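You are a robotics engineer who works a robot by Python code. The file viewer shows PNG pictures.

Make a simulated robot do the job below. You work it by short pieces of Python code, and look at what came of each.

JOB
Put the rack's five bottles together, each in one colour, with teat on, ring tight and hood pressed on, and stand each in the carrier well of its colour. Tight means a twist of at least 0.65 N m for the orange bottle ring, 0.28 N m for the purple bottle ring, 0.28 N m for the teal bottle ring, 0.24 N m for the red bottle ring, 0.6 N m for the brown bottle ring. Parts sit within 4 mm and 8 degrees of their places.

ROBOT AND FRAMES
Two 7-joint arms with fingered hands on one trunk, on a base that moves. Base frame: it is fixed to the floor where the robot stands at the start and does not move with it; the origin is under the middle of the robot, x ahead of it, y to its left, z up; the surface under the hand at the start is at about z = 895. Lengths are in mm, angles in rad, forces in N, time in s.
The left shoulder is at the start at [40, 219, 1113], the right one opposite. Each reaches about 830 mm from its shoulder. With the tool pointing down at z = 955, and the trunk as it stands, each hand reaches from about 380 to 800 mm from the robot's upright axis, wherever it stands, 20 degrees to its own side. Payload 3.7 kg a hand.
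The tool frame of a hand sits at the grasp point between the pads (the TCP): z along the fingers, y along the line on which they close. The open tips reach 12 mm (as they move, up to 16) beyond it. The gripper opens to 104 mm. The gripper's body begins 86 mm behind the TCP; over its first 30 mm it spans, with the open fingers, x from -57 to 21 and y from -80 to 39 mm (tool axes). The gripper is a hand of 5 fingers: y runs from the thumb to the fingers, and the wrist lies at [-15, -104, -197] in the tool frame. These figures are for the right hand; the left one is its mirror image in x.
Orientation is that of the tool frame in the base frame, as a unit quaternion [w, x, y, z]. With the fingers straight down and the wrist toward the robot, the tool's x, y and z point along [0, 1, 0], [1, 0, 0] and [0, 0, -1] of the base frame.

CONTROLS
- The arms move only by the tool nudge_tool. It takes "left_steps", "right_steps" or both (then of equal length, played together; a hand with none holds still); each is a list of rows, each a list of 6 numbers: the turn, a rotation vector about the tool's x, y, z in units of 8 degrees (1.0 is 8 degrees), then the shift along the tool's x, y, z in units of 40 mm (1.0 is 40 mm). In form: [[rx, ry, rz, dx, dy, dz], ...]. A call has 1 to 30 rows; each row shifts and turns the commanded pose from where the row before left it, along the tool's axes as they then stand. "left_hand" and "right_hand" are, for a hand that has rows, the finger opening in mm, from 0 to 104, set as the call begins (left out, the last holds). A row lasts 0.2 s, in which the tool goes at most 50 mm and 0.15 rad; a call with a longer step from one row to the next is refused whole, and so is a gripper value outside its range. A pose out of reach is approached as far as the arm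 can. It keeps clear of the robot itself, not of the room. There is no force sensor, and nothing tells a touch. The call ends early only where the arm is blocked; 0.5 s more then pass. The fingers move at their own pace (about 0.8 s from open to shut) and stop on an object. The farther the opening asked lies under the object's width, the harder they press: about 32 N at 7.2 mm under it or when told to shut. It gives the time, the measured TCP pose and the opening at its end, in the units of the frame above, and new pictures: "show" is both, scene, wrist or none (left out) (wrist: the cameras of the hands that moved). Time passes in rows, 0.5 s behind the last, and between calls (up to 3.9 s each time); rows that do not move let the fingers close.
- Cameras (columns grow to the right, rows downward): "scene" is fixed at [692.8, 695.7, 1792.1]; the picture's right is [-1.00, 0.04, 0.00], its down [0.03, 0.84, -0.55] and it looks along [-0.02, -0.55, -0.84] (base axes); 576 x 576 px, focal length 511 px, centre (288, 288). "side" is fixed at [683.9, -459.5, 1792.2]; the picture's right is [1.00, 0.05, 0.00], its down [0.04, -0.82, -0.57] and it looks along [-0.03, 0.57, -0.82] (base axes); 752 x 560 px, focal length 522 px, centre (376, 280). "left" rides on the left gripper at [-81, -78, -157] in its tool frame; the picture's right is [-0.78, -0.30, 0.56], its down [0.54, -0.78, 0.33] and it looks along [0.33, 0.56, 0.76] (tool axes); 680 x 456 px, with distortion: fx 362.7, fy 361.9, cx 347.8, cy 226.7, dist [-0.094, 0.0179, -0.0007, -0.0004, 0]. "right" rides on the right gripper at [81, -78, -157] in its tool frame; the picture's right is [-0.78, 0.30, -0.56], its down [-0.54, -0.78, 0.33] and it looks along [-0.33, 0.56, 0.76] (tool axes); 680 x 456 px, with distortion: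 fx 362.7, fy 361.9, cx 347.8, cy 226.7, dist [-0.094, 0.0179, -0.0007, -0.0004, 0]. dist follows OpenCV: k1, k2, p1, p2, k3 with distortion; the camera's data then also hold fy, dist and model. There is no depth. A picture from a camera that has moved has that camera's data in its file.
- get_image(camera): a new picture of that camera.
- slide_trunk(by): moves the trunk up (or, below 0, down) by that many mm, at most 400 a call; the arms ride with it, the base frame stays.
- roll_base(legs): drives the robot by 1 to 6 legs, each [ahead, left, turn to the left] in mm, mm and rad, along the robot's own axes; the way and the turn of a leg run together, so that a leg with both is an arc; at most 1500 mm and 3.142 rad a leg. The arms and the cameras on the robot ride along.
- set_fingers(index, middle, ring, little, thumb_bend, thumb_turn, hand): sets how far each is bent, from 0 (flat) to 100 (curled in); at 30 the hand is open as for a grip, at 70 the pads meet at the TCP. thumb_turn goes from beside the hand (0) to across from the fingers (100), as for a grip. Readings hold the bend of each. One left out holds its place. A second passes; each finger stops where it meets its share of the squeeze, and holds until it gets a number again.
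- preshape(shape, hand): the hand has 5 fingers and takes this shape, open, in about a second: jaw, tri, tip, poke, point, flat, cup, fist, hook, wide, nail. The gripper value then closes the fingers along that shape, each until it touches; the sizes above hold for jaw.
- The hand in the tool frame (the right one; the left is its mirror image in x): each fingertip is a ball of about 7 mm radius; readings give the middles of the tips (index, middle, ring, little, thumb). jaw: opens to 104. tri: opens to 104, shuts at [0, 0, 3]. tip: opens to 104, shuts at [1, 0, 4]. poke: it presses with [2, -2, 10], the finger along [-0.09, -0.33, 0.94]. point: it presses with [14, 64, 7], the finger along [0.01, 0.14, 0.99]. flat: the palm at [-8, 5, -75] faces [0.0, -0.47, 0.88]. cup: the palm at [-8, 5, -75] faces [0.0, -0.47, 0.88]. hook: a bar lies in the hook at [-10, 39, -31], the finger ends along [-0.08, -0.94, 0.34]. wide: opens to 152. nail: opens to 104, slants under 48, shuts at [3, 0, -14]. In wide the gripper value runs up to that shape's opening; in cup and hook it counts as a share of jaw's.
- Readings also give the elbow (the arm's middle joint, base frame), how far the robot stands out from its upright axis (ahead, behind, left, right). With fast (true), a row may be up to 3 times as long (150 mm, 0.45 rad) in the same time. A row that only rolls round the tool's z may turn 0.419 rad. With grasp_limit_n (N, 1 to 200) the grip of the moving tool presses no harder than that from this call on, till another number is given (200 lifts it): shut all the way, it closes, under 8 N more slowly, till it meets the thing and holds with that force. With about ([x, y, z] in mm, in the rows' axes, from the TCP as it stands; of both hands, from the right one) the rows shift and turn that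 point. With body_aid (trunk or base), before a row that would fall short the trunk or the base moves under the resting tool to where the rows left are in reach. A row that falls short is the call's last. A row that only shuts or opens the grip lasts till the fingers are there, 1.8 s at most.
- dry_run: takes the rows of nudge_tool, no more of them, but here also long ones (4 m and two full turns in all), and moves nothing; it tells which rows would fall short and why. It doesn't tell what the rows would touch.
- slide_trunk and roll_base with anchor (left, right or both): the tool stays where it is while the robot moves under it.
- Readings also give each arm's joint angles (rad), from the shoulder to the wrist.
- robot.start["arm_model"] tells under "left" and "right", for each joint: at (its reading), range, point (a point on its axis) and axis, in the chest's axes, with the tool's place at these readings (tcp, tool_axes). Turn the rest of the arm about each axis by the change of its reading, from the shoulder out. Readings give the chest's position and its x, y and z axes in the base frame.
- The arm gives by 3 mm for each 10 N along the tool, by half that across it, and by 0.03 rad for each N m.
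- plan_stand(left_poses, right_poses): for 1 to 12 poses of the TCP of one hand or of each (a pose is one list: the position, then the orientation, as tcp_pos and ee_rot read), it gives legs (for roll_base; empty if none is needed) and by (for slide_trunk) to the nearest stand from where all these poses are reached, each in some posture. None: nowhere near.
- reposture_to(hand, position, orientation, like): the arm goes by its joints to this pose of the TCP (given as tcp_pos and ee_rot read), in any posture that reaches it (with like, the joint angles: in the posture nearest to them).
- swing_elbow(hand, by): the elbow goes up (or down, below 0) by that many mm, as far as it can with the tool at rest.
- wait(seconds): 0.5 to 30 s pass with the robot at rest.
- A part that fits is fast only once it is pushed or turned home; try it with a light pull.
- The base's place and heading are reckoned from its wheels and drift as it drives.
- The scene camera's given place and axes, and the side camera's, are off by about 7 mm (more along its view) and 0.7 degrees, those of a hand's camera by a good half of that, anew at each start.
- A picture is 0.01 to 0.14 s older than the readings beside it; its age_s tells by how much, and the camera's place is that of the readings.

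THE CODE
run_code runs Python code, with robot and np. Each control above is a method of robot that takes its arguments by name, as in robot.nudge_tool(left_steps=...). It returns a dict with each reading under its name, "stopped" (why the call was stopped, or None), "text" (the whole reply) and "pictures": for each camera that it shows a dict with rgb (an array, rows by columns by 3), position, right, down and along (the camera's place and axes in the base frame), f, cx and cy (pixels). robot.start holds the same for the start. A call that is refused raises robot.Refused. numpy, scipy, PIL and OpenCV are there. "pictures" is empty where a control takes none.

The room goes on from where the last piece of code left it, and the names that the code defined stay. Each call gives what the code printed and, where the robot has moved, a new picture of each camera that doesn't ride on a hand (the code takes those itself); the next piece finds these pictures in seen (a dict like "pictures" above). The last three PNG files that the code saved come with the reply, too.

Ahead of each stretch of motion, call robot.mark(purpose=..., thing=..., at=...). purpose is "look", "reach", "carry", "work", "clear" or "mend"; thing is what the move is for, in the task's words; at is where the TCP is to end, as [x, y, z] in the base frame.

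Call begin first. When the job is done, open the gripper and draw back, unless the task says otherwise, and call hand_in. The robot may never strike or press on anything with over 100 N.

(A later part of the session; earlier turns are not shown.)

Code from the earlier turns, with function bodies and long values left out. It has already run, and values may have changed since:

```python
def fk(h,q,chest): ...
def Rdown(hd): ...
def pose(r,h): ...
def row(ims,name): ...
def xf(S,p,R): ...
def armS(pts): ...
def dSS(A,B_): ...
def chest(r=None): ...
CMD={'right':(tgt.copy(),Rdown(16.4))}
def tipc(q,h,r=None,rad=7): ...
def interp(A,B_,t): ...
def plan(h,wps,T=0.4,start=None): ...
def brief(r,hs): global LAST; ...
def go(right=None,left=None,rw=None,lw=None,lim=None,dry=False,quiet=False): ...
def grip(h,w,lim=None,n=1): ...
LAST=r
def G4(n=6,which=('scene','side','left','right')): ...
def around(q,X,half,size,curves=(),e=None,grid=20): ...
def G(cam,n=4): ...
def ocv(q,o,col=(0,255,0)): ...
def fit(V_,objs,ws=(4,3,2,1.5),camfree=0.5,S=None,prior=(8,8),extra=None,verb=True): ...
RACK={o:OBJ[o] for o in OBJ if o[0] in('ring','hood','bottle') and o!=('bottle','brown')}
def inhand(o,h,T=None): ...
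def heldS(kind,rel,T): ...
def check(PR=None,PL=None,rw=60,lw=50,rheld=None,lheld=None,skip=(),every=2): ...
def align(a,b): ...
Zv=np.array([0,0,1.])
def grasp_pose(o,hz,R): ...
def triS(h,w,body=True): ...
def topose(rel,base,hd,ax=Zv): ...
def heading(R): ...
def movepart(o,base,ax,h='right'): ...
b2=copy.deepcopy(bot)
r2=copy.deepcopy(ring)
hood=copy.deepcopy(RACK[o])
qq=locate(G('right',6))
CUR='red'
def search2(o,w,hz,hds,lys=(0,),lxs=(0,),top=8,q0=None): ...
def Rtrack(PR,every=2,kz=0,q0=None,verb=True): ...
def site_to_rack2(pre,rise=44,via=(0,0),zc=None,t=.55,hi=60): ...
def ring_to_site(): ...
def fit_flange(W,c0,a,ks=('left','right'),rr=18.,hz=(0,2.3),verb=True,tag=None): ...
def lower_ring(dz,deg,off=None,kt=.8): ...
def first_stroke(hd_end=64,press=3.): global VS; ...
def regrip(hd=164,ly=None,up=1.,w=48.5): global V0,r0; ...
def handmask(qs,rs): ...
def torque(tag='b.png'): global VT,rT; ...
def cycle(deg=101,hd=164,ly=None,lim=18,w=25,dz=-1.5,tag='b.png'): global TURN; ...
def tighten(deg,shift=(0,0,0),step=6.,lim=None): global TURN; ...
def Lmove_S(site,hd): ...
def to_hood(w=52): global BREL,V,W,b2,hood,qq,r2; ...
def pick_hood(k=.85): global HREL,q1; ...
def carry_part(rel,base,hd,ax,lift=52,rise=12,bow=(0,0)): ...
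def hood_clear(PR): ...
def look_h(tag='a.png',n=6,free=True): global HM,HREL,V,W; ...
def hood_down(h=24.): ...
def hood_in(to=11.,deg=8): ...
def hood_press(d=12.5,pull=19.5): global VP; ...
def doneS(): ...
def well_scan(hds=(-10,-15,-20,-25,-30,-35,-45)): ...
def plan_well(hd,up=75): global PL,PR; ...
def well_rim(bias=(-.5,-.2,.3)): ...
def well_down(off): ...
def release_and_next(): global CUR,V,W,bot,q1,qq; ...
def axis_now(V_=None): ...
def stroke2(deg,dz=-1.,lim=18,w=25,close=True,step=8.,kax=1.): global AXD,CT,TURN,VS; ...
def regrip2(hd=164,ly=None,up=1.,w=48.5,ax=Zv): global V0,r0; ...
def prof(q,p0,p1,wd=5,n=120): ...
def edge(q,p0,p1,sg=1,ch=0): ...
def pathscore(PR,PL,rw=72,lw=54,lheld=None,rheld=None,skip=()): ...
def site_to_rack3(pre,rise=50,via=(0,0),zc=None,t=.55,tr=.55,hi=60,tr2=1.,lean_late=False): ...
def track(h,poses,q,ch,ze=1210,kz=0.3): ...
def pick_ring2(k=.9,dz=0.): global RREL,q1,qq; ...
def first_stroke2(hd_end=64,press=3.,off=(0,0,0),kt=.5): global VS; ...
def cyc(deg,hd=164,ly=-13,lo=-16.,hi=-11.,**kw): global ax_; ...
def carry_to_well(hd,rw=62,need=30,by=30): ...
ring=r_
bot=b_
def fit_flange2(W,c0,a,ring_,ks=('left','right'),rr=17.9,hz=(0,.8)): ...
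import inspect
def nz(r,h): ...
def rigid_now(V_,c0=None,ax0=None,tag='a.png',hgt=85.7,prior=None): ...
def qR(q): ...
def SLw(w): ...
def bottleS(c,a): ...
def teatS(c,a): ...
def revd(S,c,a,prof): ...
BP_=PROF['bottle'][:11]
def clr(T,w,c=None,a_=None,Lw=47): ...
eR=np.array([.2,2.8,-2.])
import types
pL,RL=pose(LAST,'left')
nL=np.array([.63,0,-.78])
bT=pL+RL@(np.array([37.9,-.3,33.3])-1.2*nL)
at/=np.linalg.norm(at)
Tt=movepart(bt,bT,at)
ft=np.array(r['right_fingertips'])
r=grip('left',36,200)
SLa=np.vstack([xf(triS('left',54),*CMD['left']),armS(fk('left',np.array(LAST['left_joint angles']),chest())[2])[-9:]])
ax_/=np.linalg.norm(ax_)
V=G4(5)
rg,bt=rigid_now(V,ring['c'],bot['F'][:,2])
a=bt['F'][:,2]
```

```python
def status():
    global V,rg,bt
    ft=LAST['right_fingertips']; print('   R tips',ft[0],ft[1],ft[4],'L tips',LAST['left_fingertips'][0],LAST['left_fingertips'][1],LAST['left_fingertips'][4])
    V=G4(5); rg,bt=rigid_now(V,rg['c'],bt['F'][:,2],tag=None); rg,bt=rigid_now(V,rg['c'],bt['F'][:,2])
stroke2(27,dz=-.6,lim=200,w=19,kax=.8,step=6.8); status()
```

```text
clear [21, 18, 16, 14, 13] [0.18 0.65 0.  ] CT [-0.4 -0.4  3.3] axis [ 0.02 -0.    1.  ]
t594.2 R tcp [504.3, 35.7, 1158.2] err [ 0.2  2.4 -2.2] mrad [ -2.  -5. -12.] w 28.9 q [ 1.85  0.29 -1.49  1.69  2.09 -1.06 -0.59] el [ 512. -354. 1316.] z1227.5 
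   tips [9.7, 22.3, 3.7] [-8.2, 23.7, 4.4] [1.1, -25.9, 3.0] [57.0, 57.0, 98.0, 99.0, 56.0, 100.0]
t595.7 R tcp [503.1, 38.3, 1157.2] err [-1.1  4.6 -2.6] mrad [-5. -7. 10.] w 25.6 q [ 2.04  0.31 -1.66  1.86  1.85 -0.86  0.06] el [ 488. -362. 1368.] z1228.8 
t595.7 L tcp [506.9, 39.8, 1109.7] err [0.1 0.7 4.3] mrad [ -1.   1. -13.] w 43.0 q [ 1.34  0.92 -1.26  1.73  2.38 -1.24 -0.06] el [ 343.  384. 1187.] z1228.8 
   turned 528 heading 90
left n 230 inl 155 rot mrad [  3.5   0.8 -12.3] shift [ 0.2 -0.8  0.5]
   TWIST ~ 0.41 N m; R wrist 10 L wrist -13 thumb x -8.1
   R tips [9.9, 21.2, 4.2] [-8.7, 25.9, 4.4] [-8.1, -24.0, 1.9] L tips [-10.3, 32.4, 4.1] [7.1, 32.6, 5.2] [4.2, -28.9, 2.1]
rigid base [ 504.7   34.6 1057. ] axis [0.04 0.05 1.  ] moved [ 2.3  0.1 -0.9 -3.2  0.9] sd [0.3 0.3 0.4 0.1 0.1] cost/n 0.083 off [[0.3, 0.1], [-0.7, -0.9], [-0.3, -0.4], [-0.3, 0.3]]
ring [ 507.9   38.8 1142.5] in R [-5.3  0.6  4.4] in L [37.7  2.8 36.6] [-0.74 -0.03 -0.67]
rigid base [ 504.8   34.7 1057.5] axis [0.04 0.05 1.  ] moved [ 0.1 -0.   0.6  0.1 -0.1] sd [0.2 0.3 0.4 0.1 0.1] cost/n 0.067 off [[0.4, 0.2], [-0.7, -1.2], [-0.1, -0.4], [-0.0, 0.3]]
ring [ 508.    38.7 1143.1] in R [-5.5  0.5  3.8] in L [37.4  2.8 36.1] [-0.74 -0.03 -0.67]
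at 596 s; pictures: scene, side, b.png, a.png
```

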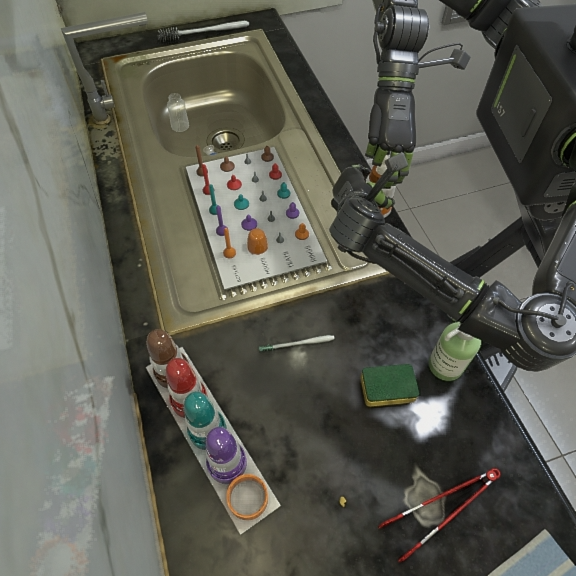

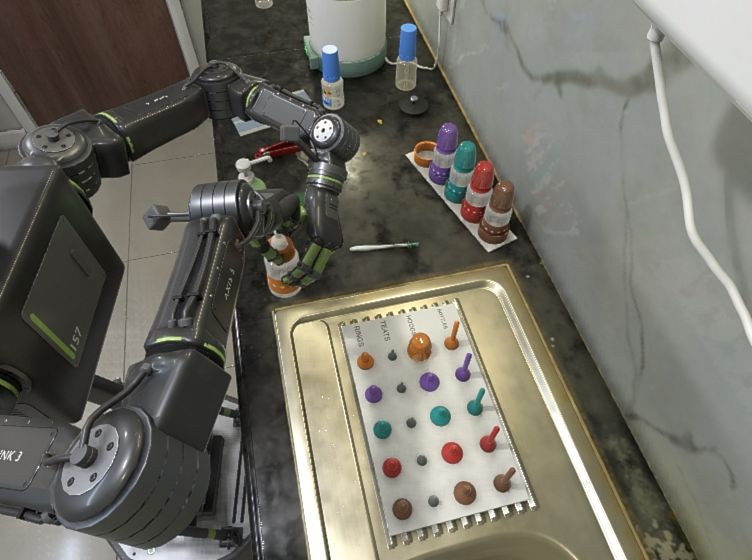

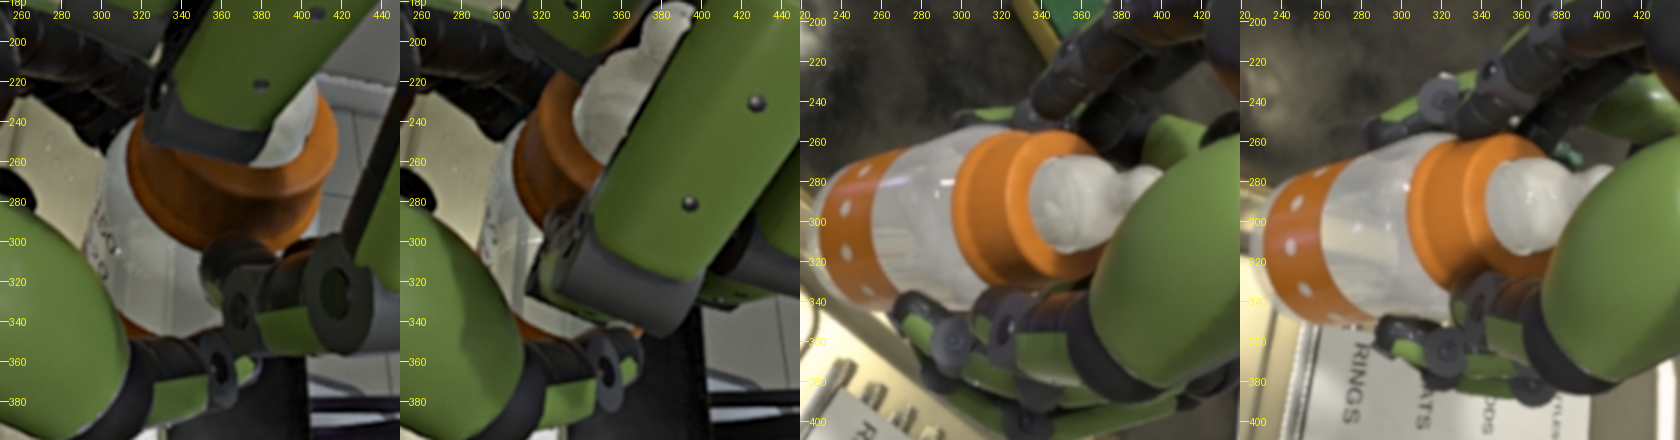

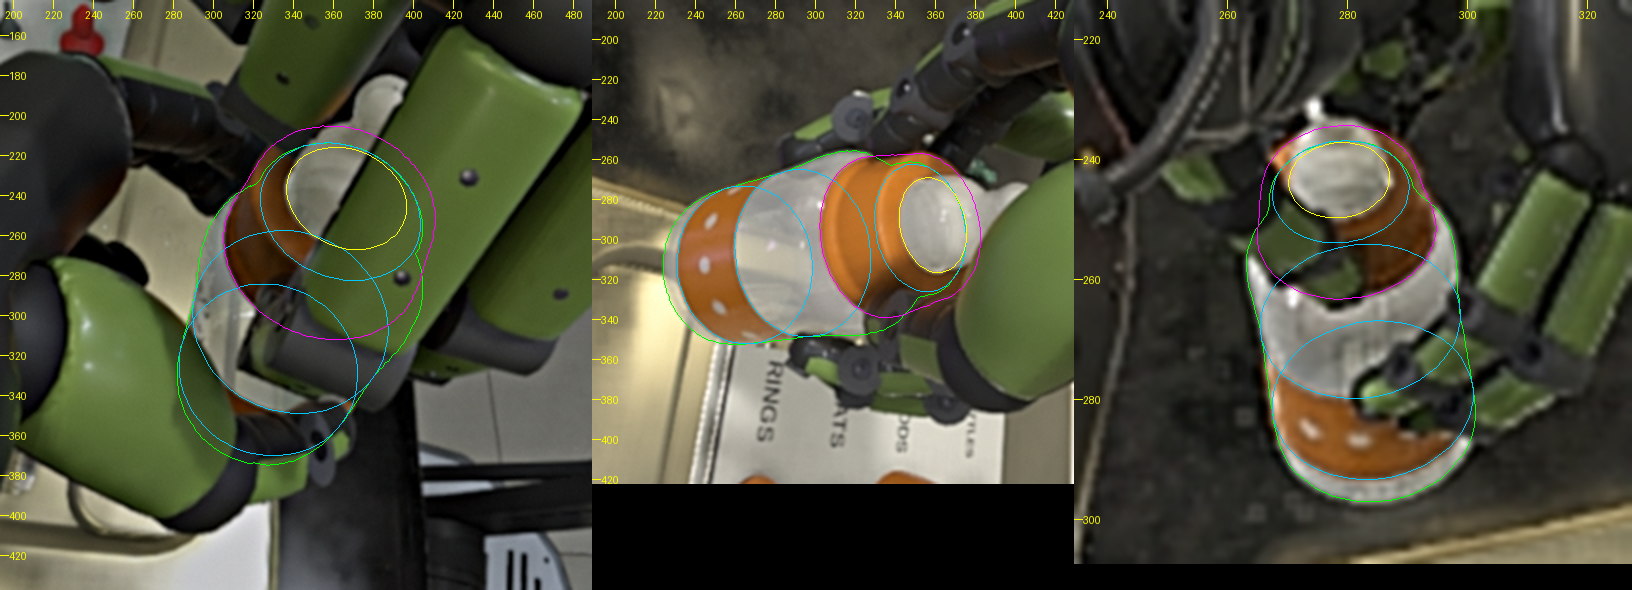

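```python
stroke2(8,dz=-.3,lim=200,close=False,step=4.); status()
```

```text
clear [12, 12, 11] [0.11 0.61 0.  ] CT [-0.4 -0.4  3.3] axis [ 0.02 -0.    1.  ]
t596.8 R tcp [503.0, 38.6, 1157.1] err [-1.3  4.8 -2.4] mrad [ 2. -1. 18.] w 25.0 q [ 2.11  0.29 -1.71  1.9   1.78 -0.82  0.27] el [ 481. -359. 1387.] z1228.9 
t596.8 L tcp [505.1, 39.2, 1107.8] err [-1.7  0.1  2.4] mrad [  2.  -2. -23.] w 42.2 q [ 1.34  0.91 -1.26  1.72  2.39 -1.25 -0.07] el [ 341.  382. 1182.] z1228.9 
   turned 536 heading 82
left n 266 inl 166 rot mrad [  4.   -0.4 -22.4] shift [-0.5 -0.6 -0.5]
   TWIST ~ 0.75 N m; R wrist 18 L wrist -23 thumb x -7.4
   R tips [9.9, 21.2, 4.2] [-6.3, 25.3, 4.1] [-7.4, -23.6, 1.8] L tips [-10.3, 32.4, 4.1] [7.1, 32.6, 5.2] [3.0, -29.3, 1.7]
rigid base [ 503.5   34.9 1057.1] axis [0.05 0.04 1.  ] moved [-0.7 -0.5 -0.4  0.7  0.6] sd [0.2 0.3 0.4 0.1 0.1] cost/n 0.064 off [[0.5, 0.1], [-1.0, -0.7], [-0.2, -0.5], [0.0, 0.1]]
ring [ 507.6   37.9 1142.7] in R [-5.   0.3  3.6] in L [36.5  1.9 35.5] [-0.74 -0.01 -0.68]
rigid base [ 503.5   34.9 1057.1] axis [0.05 0.04 1.  ] moved [-0.  0. -0.  0.  0.] sd [0.2 0.3 0.4 0.1 0.1] cost/n 0.064 off [[0.4, 0.1], [-1.0, -0.7], [-0.2, -0.5], [0.0, 0.1]]
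ring [ 507.6   37.9 1142.6] in R [-5.   0.3  3.6] in L [36.6  1.9 35.6] [-0.74 -0.01 -0.68]
at 597 s; pictures: scene, side, b.png, a.png
```

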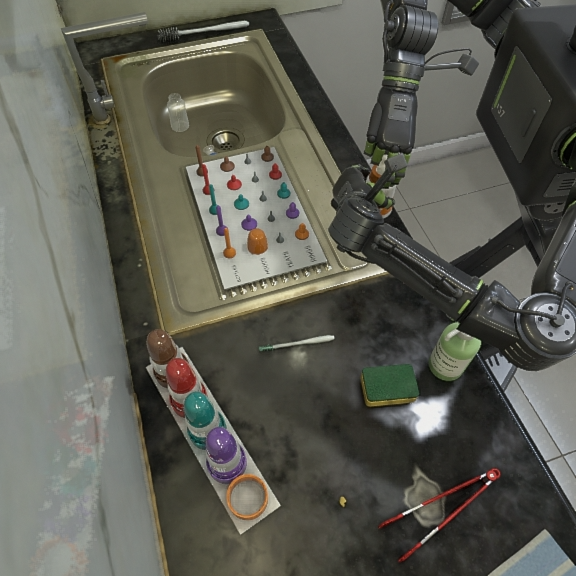

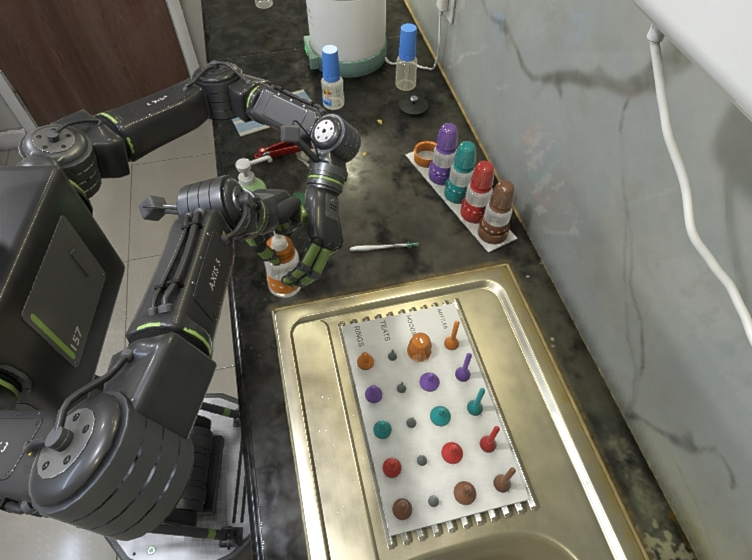

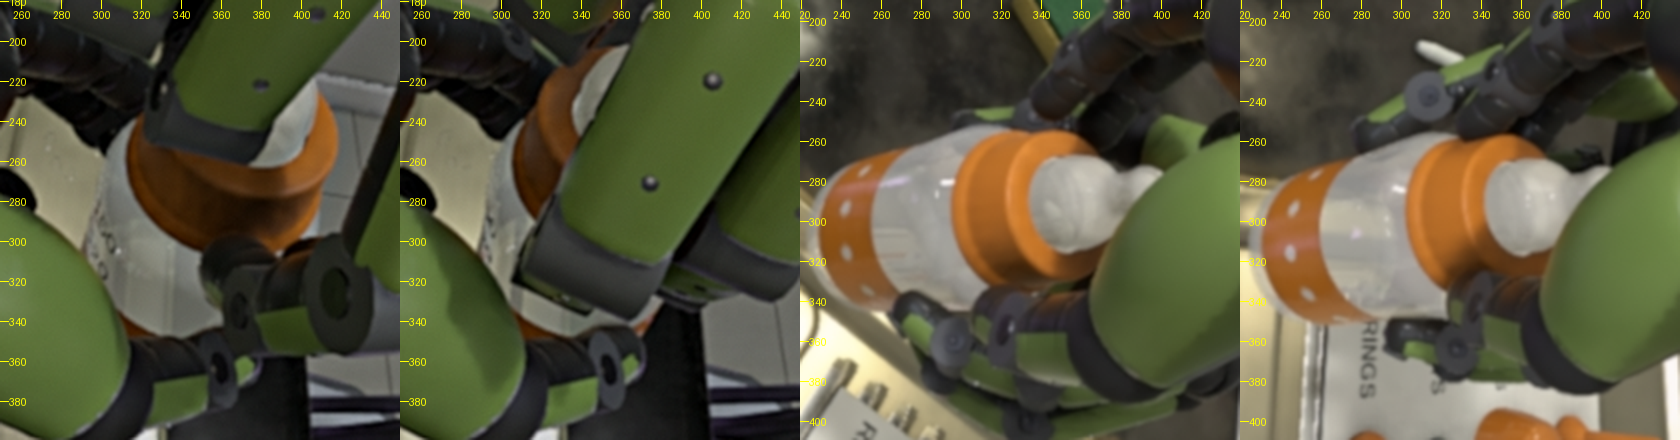

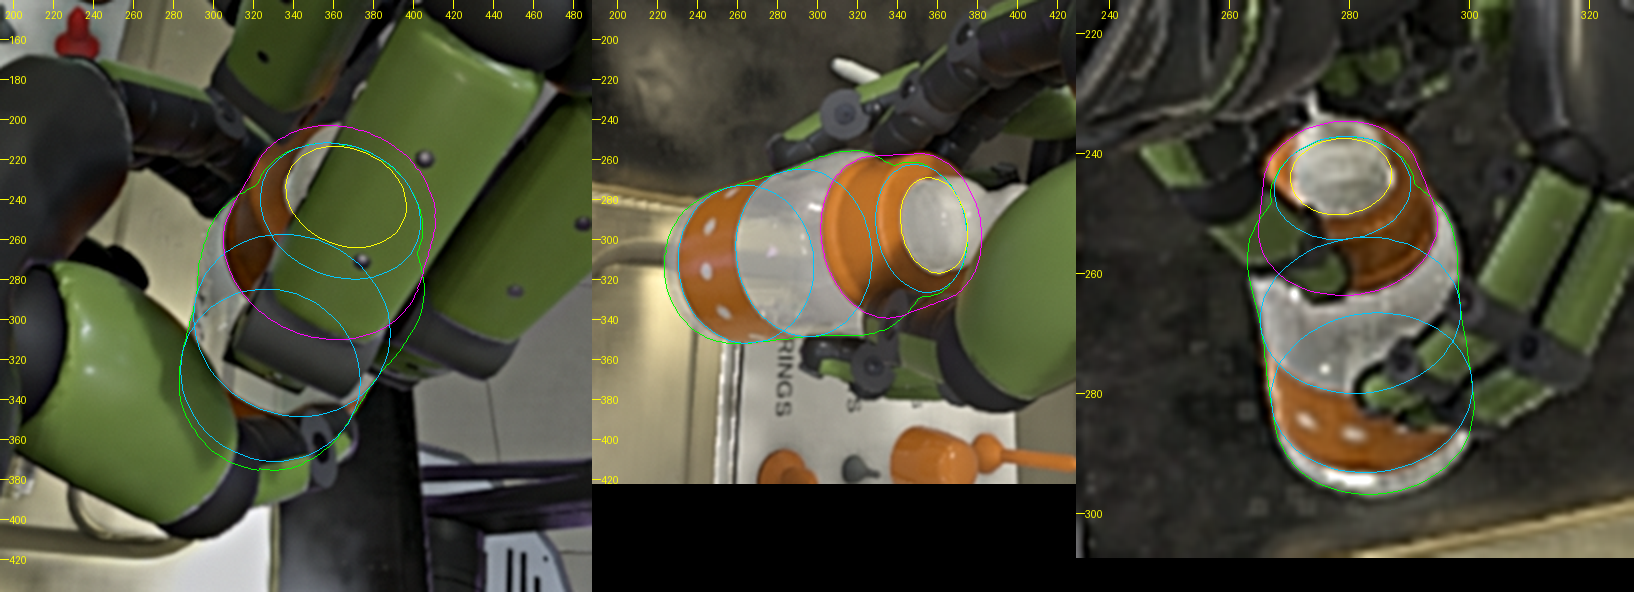

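```python
stroke2(7,dz=-.2,lim=200,close=False,step=3.5); status()
```

```text
clear [11, 11, 10] [0.1  0.59 0.  ] CT [-0.4 -0.4  3.3] axis [ 0.02 -0.    1.  ]
t597.8 R tcp [503.1, 38.8, 1157.2] err [-1.3  4.9 -2.1] mrad [ 1.  0. 19.] w 25.5 q [ 2.16  0.27 -1.75  1.92  1.72 -0.82  0.46] el [ 472. -357. 1398.] z1228.9 
t597.8 L tcp [504.7, 39.2, 1107.3] err [-2.1  0.1  1.9] mrad [ -2.  -3. -28.] w 42.8 q [ 1.34  0.91 -1.26  1.72  2.39 -1.25 -0.08] el [ 341.  382. 1182.] z1228.9 
   turned 543 heading 75
left n 270 inl 173 rot mrad [  1.4  -1.  -27.4] shift [-0.9 -0.5 -1. ]
   TWIST ~ 0.91 N m; R wrist 19 L wrist -28 thumb x -5.6
   R tips [8.3, 20.3, 3.9] [-9.5, 26.0, 3.3] [-5.6, -25.3, 1.0] L tips [-8.7, 31.9, 3.1] [7.9, 33.4, 4.8] [1.1, -28.7, 2.2]
rigid base [ 503.    37.3 1056.2] axis [0.07 0.   1.  ] moved [ 1.   0.3 -0.9  2.   1.4] sd [0.3 0.3 0.5 0.1 0.1] cost/n 0.056 off [[0.4, 0.1], [-0.7, -0.5], [0.1, -0.3], [0.2, 0.1]]
ring [ 509.2   37.3 1141.7] in R [-7.1  0.4  4.6] in L [37.8  0.6 34.3] [-0.74  0.03 -0.68]
rigid base [ 503.    37.3 1056.3] axis [0.07 0.   1.  ] moved [-0. -0.  0.  0. -0.] sd [0.3 0.3 0.5 0.1 0.1] cost/n 0.056 off [[0.4, 0.1], [-0.7, -0.5], [0.1, -0.4], [0.2, 0.1]]
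ring [ 509.2   37.3 1141.7] in R [-7.1  0.4  4.5] in L [37.8  0.6 34.2] [-0.74  0.03 -0.68]
at 598 s; pictures: scene, side, b.png, a.png
```

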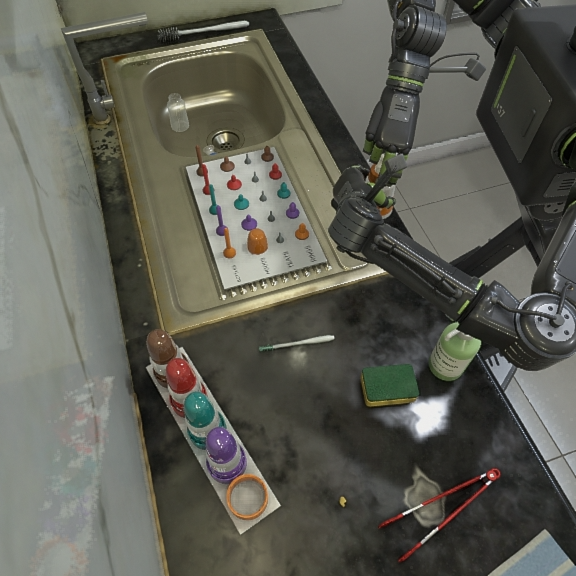

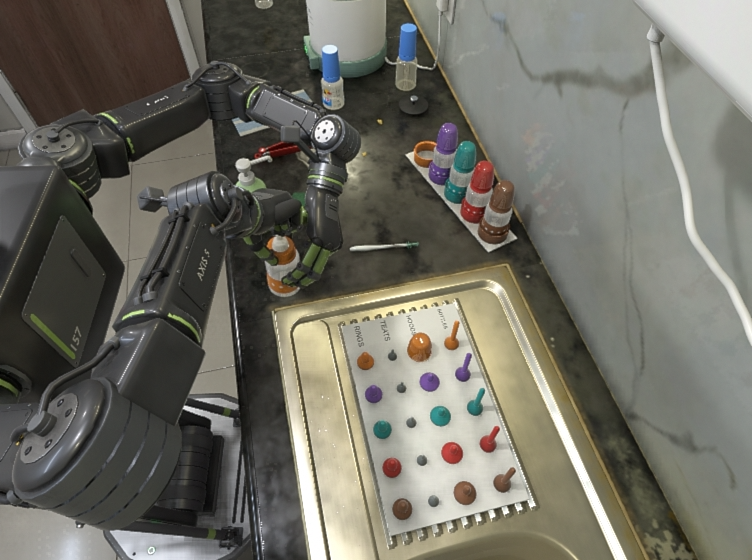

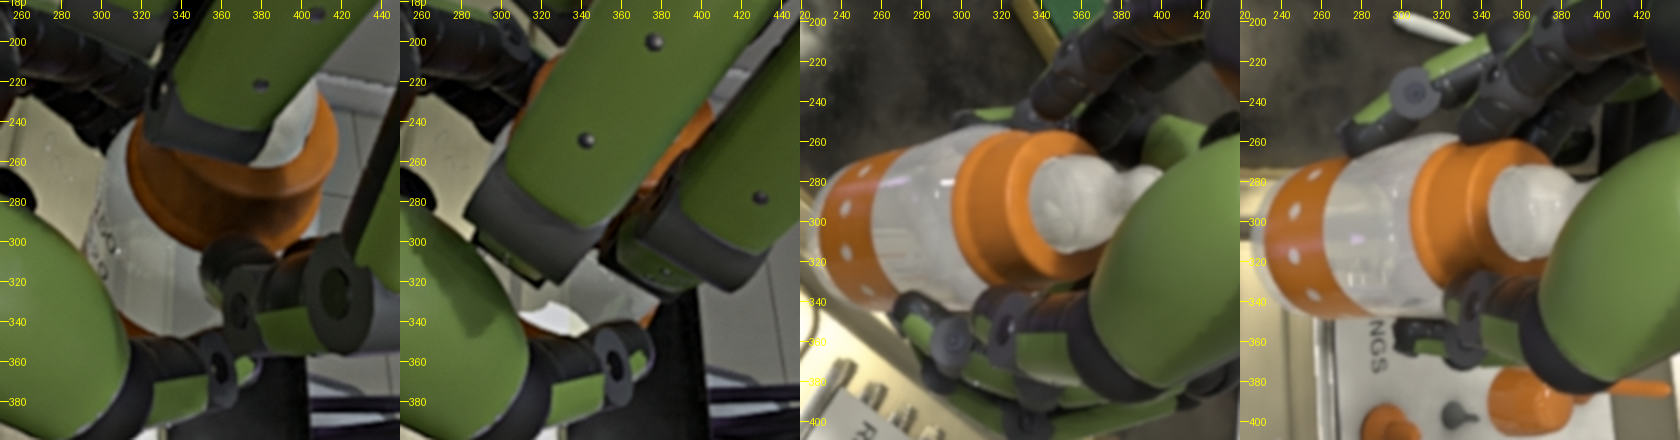

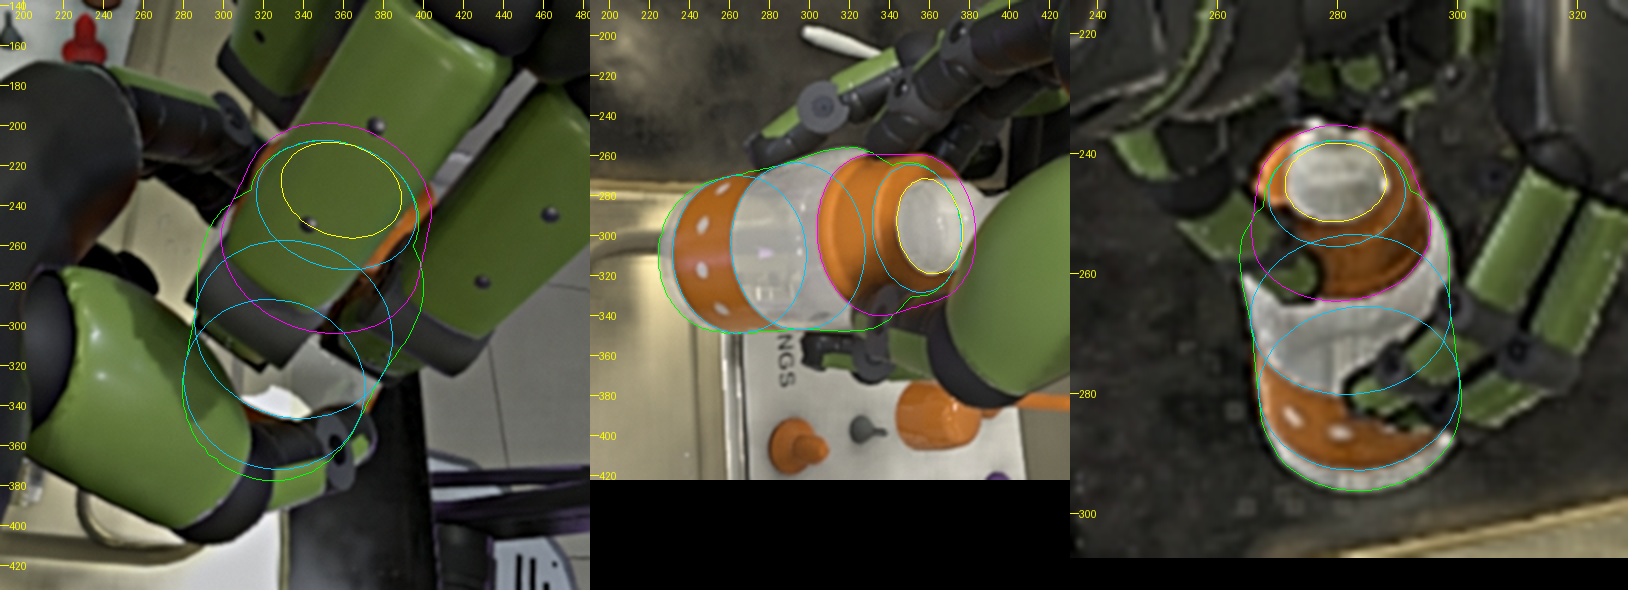

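```python
bot['c']=np.array([503.3,37.3,1057.5]); a=np.array([.05,.005,1.]); a/=np.linalg.norm(a); bot['F']=align(Zv,a); ring['F']=bot['F'].copy(); ring['c']=bot['c']+a*85.8
BREL=inhand(bot,'left',(CMD['left'][0]+[0,.5,3.5],CMD['left'][1])); print(BREL[0].round(1),BREL[1][:,2].round(2))
HK=('hood','orange'); print(list(RACK), RACK[HK]['c'])
SLA={'site2':np.vstack([SLa,heldS('full',BREL,CMD['left'])])}
for hd in (60,70,80,90,100,110,120): search2(HK,52,24,[hd])
```

```text
[37.4  0.5 35.5] [-0.75  0.01 -0.66]
[('hood', 'orange')] [744.78   1.89 905.24]
  ('hood', 'orange') d 16.5 hd 60 lean 0,0 by peg L {'site2': 50} q [ 1.28  0.17 -1.37  1.01  1.35 -0.91 -0.17]
  ('hood', 'orange') d 11.6 hd 70 lean 0,0 by peg L {'site2': 68} q [ 1.28  0.13 -1.31  0.89  1.49 -0.97 -0.49]
  ('hood', 'orange') d 5.6 hd 80 lean 0,0 by peg L {'site2': 88} q [ 1.28  0.07 -1.24  0.74  1.59 -1.06 -0.79]
  ('hood', 'orange') d 3.2 hd 90 lean 0,0 by peg L {'site2': 109} q [ 1.31 -0.03 -1.18  0.51  1.67 -1.18 -1.1 ]
at 598 s; pictures: none, as the robot has not moved
```

```python
search2(HK,52,24,[62,64,66])
hd=64; GH=grasp_pose(HK,24,Rdown(hd)); pre=(GH[0]+[0,0,42],GH[1])
for via in ((0,-42),(-5,-55),(-10,-65)):
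    PR=[CMD['right']]+site_to_rack2(pre,rise=62,via=via)
    print(via,pathscore(PR,[CMD['left']],rw=52,lheld=('full',BREL)),'teat',min(dSS(xf(triS('right',52),*T),teatS(bot['c'],a)) for T in PR[3:]).round(1))
PR=[CMD['right']]+site_to_rack2(pre,rise=62,via=(-5,-55)); check(PR,None,rw=52,lw=54,lheld=('full',BREL),skip=[HK])
```

```text
('hood', 'orange') d 16.1 hd 62 lean 0,0 by peg L {'site2': 53} q [ 1.28  0.16 -1.36  0.99  1.38 -0.91 -0.23]
  ('hood', 'orange') d 15.7 hd 64 lean 0,0 by peg L {'site2': 56} q [ 1.28  0.16 -1.35  0.97  1.42 -0.92 -0.3 ]
  ('hood', 'orange') d 14.4 hd 66 lean 0,0 by peg L {'site2': 60} q [ 1.28  0.15 -1.34  0.94  1.45 -0.93 -0.36]
(0, -42) {'n': 20, 'RL': np.float64(2.6), 'dq': np.float64(0.11), 'mg': np.float64(0.58), 'q6': np.float64(-0.75), 'e': np.float64(0.0), 'ch': 38, 'q': array([ 1.57,  0.18, -1.8 ,  1.01,  1.86, -0.75, -0.28])} teat 5.9
(-5, -55) {'n': 20, 'RL': np.float64(2.6), 'dq': np.float64(0.12), 'mg': np.float64(0.58), 'q6': np.float64(-0.75), 'e': np.float64(0.0), 'ch': 38, 'q': array([ 1.57,  0.18, -1.8 ,  1.01,  1.86, -0.75, -0.28])} teat 5.9
(-10, -65) {'n': 20, 'RL': np.float64(2.6), 'dq': np.float64(0.12), 'mg': np.float64(0.58), 'q6': np.float64(-0.75), 'e': np.float64(0.0), 'ch': 38, 'q': array([ 1.57,  0.18, -1.8 ,  1.01,  1.86, -0.75, -0.28])} teat 5.9
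20 rows
  R-L [0, 0, 0, 2, 3, 8, 15, 20, 32, 50, 71, 79, 90, 102, 102, 87, 77, 66, 59, 58]
  R-rack [252, 252, 252, 257, 268, 284, 295, 291, 276, 265, 251, 222, 182, 142, 103, 66, 40, 28, 25, 25]
  L-rack 171  disp 57  chest 38  mgR 58  mgL 48  ikerr 0
  end R [ 1.57  0.18 -1.8   1.01  1.86 -0.75 -0.28] [ 524. -316. 1226.] L [ 1.33  0.92 -1.27  1.72  2.38 -1.23 -0.07] [ 340.  384. 1185.]
at 598 s; pictures: none, as the robot has not moved
```

```python
PR=[CMD['right']]+site_to_rack2(pre,rise=62,via=(0,-42))
to_hood(); print(BREL[0].round(1),BREL[1][:,2].round(2), LAST['left_fingertips'])
```

```text
t603.1 R tcp [745.8, 1.9, 972.4] err [ 0.8 -0.5 -2.8] mrad [-5. -3. -0.] w 52.8 q [ 1.57  0.18 -1.78  1.02  1.83 -0.75 -0.26] el [ 524. -319. 1224.] z1229.5 
t603.1 L tcp [505.2, 39.6, 1107.8] err [-1.6  0.5  2.4] mrad [-2. -1. -3.] w 41.7 q [ 1.33  0.93 -1.26  1.74  2.38 -1.23 -0.06] el [ 338.  384. 1186.] z1229.5 
locate n 117 cost/n 0.033 true-read [ 1.3  0.1 -0.2] true-cmd [ 2.1  0.4 -2. ] mrad [-4.7 -2.9 -0.1]
hood orange c [744.6   1.8 905.5] axis [-0.  0.  1.] moved [-0.2 -0.   0.3 -0.1 -0.1] sd [0.4 0.2 0.7 0.3 0.4] n {'right': 118}
  cost/n 0.043 cam off {'right': [-0.0, 0.0]}
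   rack [744.8   1.9 905.2]
ring-mouth [ -0.   -0.5 -15.2] axes [0.08 0.08 0.99] [0.08 0.04 1.  ]
rigid base [ 501.4   38.1 1057.2] axis [0.08 0.04 1.  ] moved [-0.  -0.  -0.1 -0.   0. ] sd [0.3 0.3 0.3 0.3 0.1] cost/n 0.08 off [[-1.0, -0.5], [0.9, 0.3], [-1.6, -0.8]]
tip miss [-0.2  0. ] ring [ 508.6   41.5 1143. ]
[37.5 -0.8 35.3] [-0.72  0.01 -0.7 ] [[-7.8, 29.0, 3.9], [8.2, 29.8, 3.0], [25.2, -3.9, -64.8], [36.8, -5.1, -70.4], [1.3, -32.0, 3.2]]
at 603 s; pictures: scene, side, a.png
```

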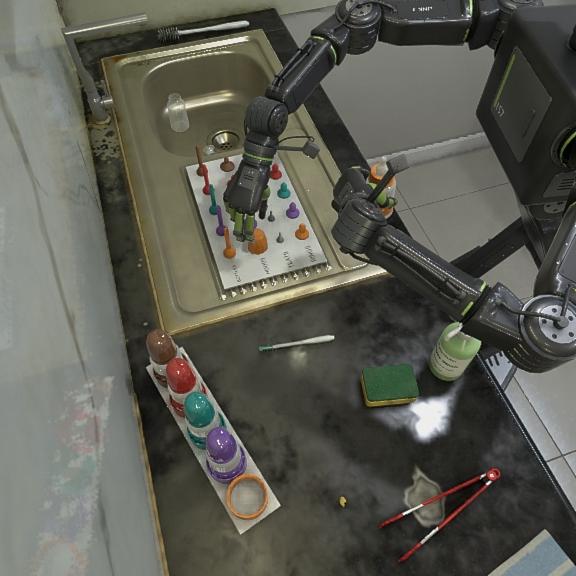

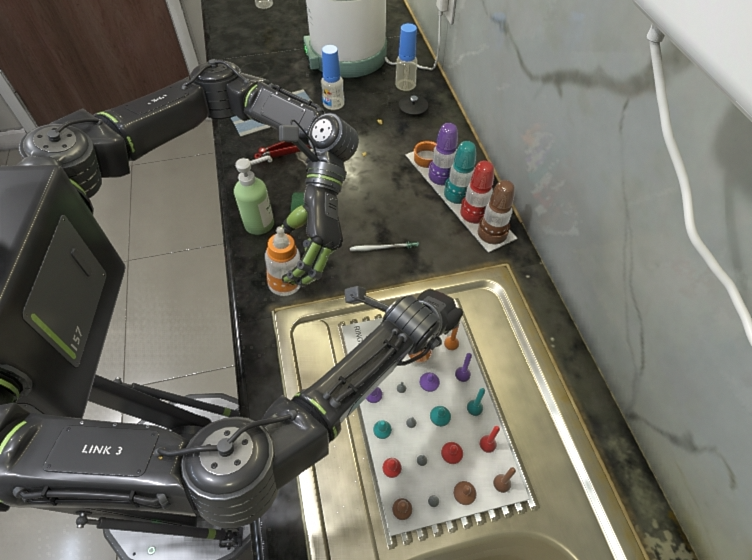

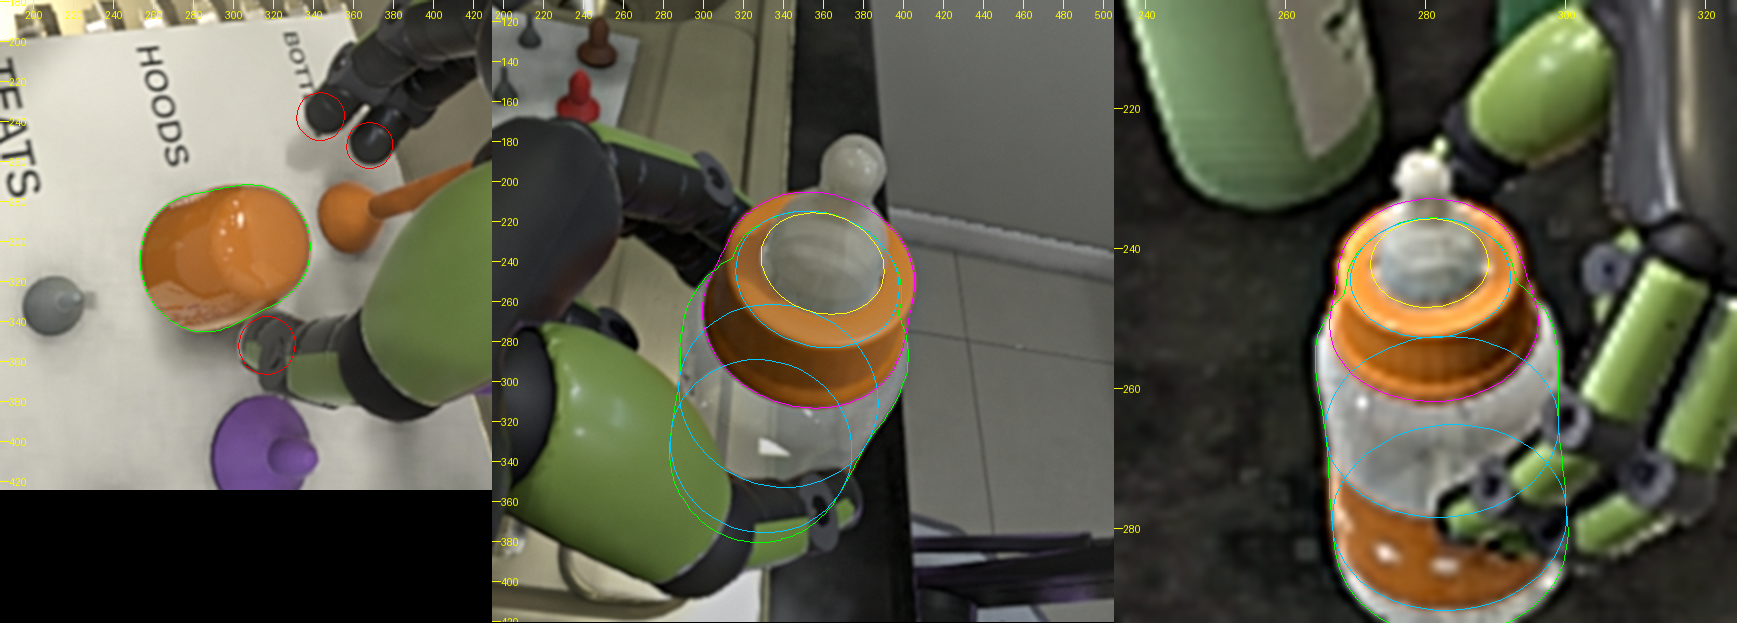

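```python
tr=qq['T'][0]-V['right']['T'][0]
p,R=CMD['right']; dxy=(qq['T'][0]-p)*[1,1,0]; tgt=GH[0]-dxy*.85+(hood['c']-RACK[HK]['c'])*[.6,.6,0]+[0,0,-.3]
robot.mark(purpose='reach',thing=CUR+' bottle hood',at=tgt.tolist())
go(right=plan('right',[(np.r_[tgt[:2],p[2]-12],R,60),(tgt,R,60)]))
grip('right',20,24)
q1=G('right',6); hood['c']=hood['c']-tr; hood['prior']=(2,1); fit({'right':q1},[hood],ws=(3,2,1.5),camfree=.1); HREL=inhand(hood,'right',q1['T']); print('HREL',HREL[0].round(1),HREL[1][:,2].round(3))
row([around(q1,hood['c']+[0,0,30],60,600,ocv(q1,hood)+tipc(q1,'right'),e=1.0)],'a.png'); RACK_last=RACK.pop(HK)
```

```text
t604.9 R tcp [744.0, 3.5, 930.4] err [ 0.8  1.5 -2.5] mrad [-2.  0. -2.] w 52.8 q [ 1.51  0.16 -1.83  1.    1.84 -0.68 -0.28] el [ 521. -313. 1203.] z1228.5 
t606.0 R tcp [743.6, 3.2, 930.6] err [ 0.4  1.2 -2.3] mrad [-4. -1. -2.] w 32.8 q [ 1.51  0.16 -1.83  1.    1.83 -0.68 -0.28] el [ 521. -314. 1206.] z1228.5 
   tips [7.4, 23.7, 4.3] [-8.8, 25.0, 3.9] [0.6, -24.2, 3.2] [57.0, 56.0, 98.0, 99.0, 57.0, 100.0]
hood orange c [743.6   2.2 908. ] axis [-0.01  0.01  1.  ] moved [ 0.1  0.7  2.3 -0.3 -0.5] sd [0.5 0.2 0.7 0.5 0.8] n {'right': 98}
  cost/n 0.069 cam off {'right': [-0.0, 0.0]}
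HREL [-0.6 -0.9 23.1] [ 0.01 -0.   -1.  ]
at 606 s; pictures: scene, side, a.png
```

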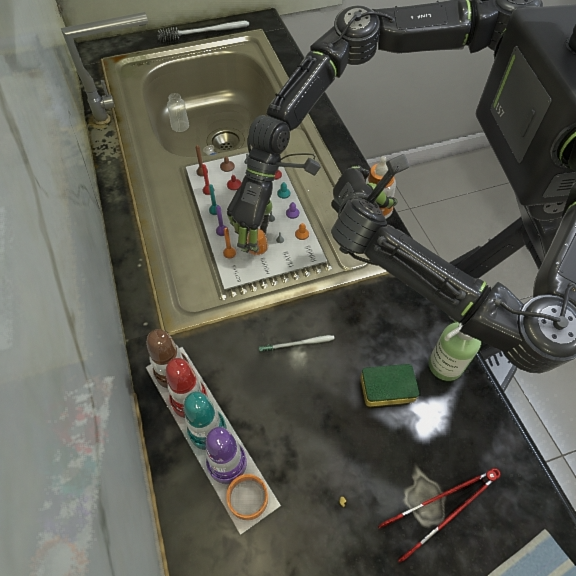

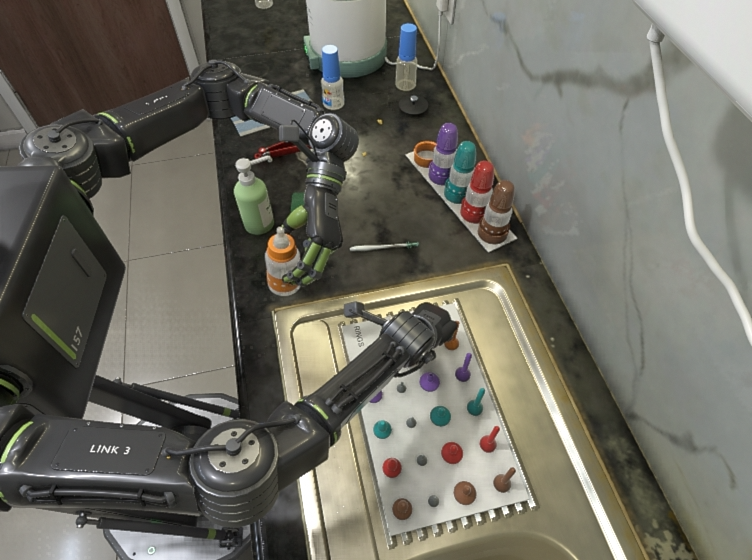

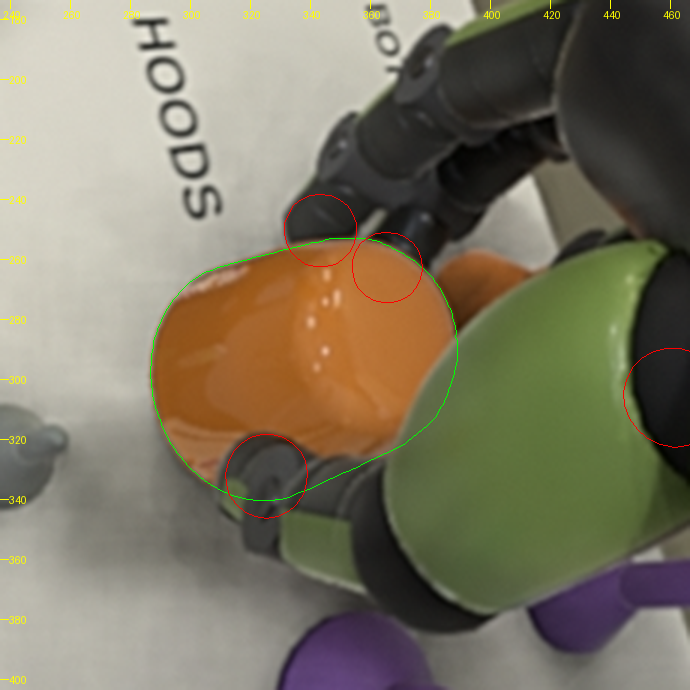

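```python
a=b2['F'][:,2]; pL,RL=pose(LAST,'left'); armL=armS(fk('left',np.array(LAST['left_joint angles']),chest())[2])[-9:]
for hd in (110,120,130,140,150):
    o=[]
    for h_ in (62,24,12,6):
        T=topose(HREL,r2['c']+a*h_,hd,a); o.append(round(dSS(xf(triS('right',42),*T),SLw(50)),1))
    T=topose(HREL,r2['c']+a*14,hd-8,a); o.append(round(dSS(xf(triS('right',62),*T),SLw(50)),1))
    print(hd,[float(x) for x in o])
PR=carry_part(HREL,r2['c']+a*62+[-.5,-3,0],134,a,lift=56,bow=(0,-45)); check(PR,None,rw=42,lw=54,rheld=('hood',HREL),lheld=('full',BREL)); print(hood_clear(PR)); print(Rtrack(PR,verb=False))
```

```text
110 [32.0, 22.6, 16.1, 13.1, 9.4]
120 [36.1, 26.0, 18.5, 13.2, 14.1]
130 [41.5, 24.6, 17.2, 14.1, 19.0]
140 [37.1, 20.7, 13.5, 10.4, 16.2]
150 [32.6, 17.3, 10.5, 7.1, 11.3]
17 rows
  R-L [55, 54, 54, 62, 82, 107, 102, 87, 71, 64, 55, 43, 33, 19, 5, -3, -5]
  R-rack [-23, -23, -13, 13, 46, 84, 118, 151, 182, 213, 236, 250, 264, 276, 282, 283, 284]
  L-rack 172  disp 57  chest 135  mgR 41  mgL 48  ikerr 0
  end R [ 1.87  0.02 -1.37  1.1   2.39 -1.6  -0.95] [ 507. -270. 1327.] L [ 1.33  0.92 -1.27  1.73  2.38 -1.23 -0.07] [ 340.  384. 1184.]
[np.float64(16.1), np.float64(14.1), np.float64(9.7), np.float64(8.0)]
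(np.float64(0.10309232886815511), np.float64(0.4050490293933695), np.float64(1.2487480576562826e-11), array([ 1.87,  0.02, -1.37,  1.1 ,  2.39, -1.6 , -0.95]), array([ 506.85, -269.89, 1326.58]), np.float64(-0.679))
at 606 s; pictures: none, as the robot has not moved
```

```python
robot.mark(purpose='carry',thing=CUR+' bottle hood',at=PR[-1][0].tolist())
go(right=PR); brief(LAST,['left']); print(LAST['right_fingertips']); look_h('b.png')
```

```text
t609.8 R tcp [515.7, 47.6, 1225.6] err [ 1.3  5.4 -2.2] mrad [-6.  1. -6.] w 31.5 q [ 1.86  0.01 -1.35  1.1   2.36 -1.61 -0.93] el [ 507. -266. 1324.] z1229.3 
t609.8 L tcp [505.2, 39.5, 1107.8] err [-1.6  0.4  2.4] mrad [-2. -1. -3.] w 41.7 q [ 1.33  0.93 -1.26  1.74  2.38 -1.23 -0.06] el [ 340.  385. 1185.] z1229.3 
[[9.5, 23.0, 3.9], [-8.8, 25.0, 3.9], [-25.6, -4.3, -66.6], [-36.8, -6.1, -71.4], [-0.5, -24.6, 3.1]]
bottle [ 501.5   37.7 1057.7] ring [ 509.3   41.  1143.2] ax [0.09 0.04 0.99] | hood [ 513.1   46.8 1199.8] ax [0.09 0.07 0.99] | hood-ring [-1.4  3.5 56.9] HREL [-0.7 -0.1 26.1]
at 610 s; pictures: scene, side, b.png
```

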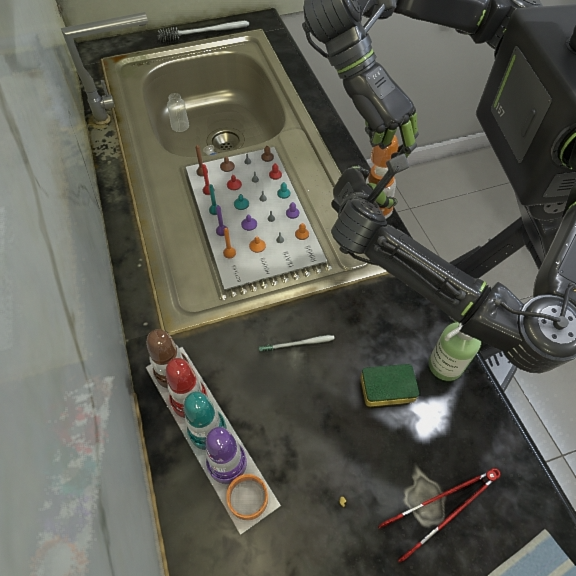

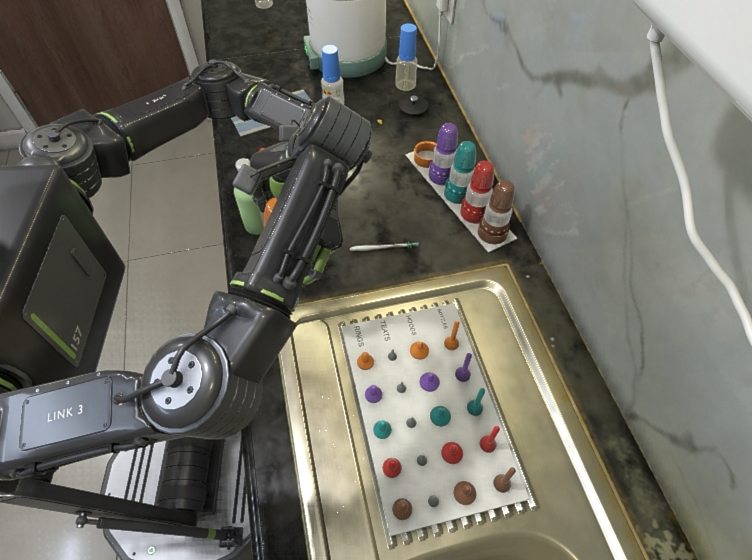

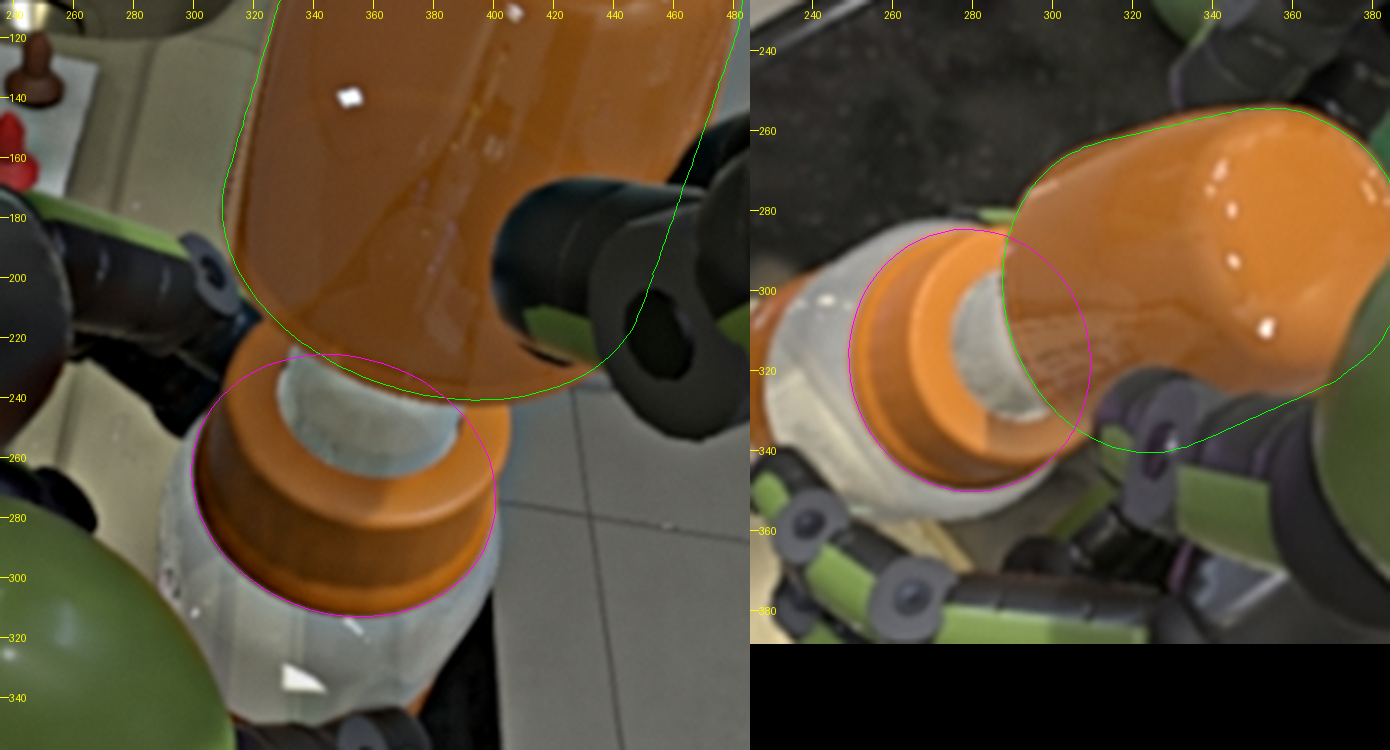

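```python
hood_down()
```

```text
t611.3 R tcp [514.0, 38.3, 1191.9] err [ 1.4  1.8 -3. ] mrad [-3. -2. -5.] w 31.3 q [ 1.79  0.09 -1.37  1.24  2.33 -1.51 -0.94] el [ 513. -289. 1301.] z1228.1 
t611.3 L tcp [505.2, 39.5, 1107.7] err [-1.6  0.4  2.3] mrad [-0. -2.  1.] w 41.7 q [ 1.34  0.93 -1.26  1.74  2.38 -1.23 -0.06] el [ 339.  384. 1189.] z1228.1 
bottle [ 501.1   38.6 1057.9] ring [ 508.9   41.9 1143.4] ax [0.09 0.04 0.99] | hood [ 510.6   42.  1165.5] ax [0.08 0.02 1.  ] | hood-ring [-0.3 -0.7 22.2] HREL [-1.5  0.3 27.1]
at 611 s; pictures: scene, side, a.png
```

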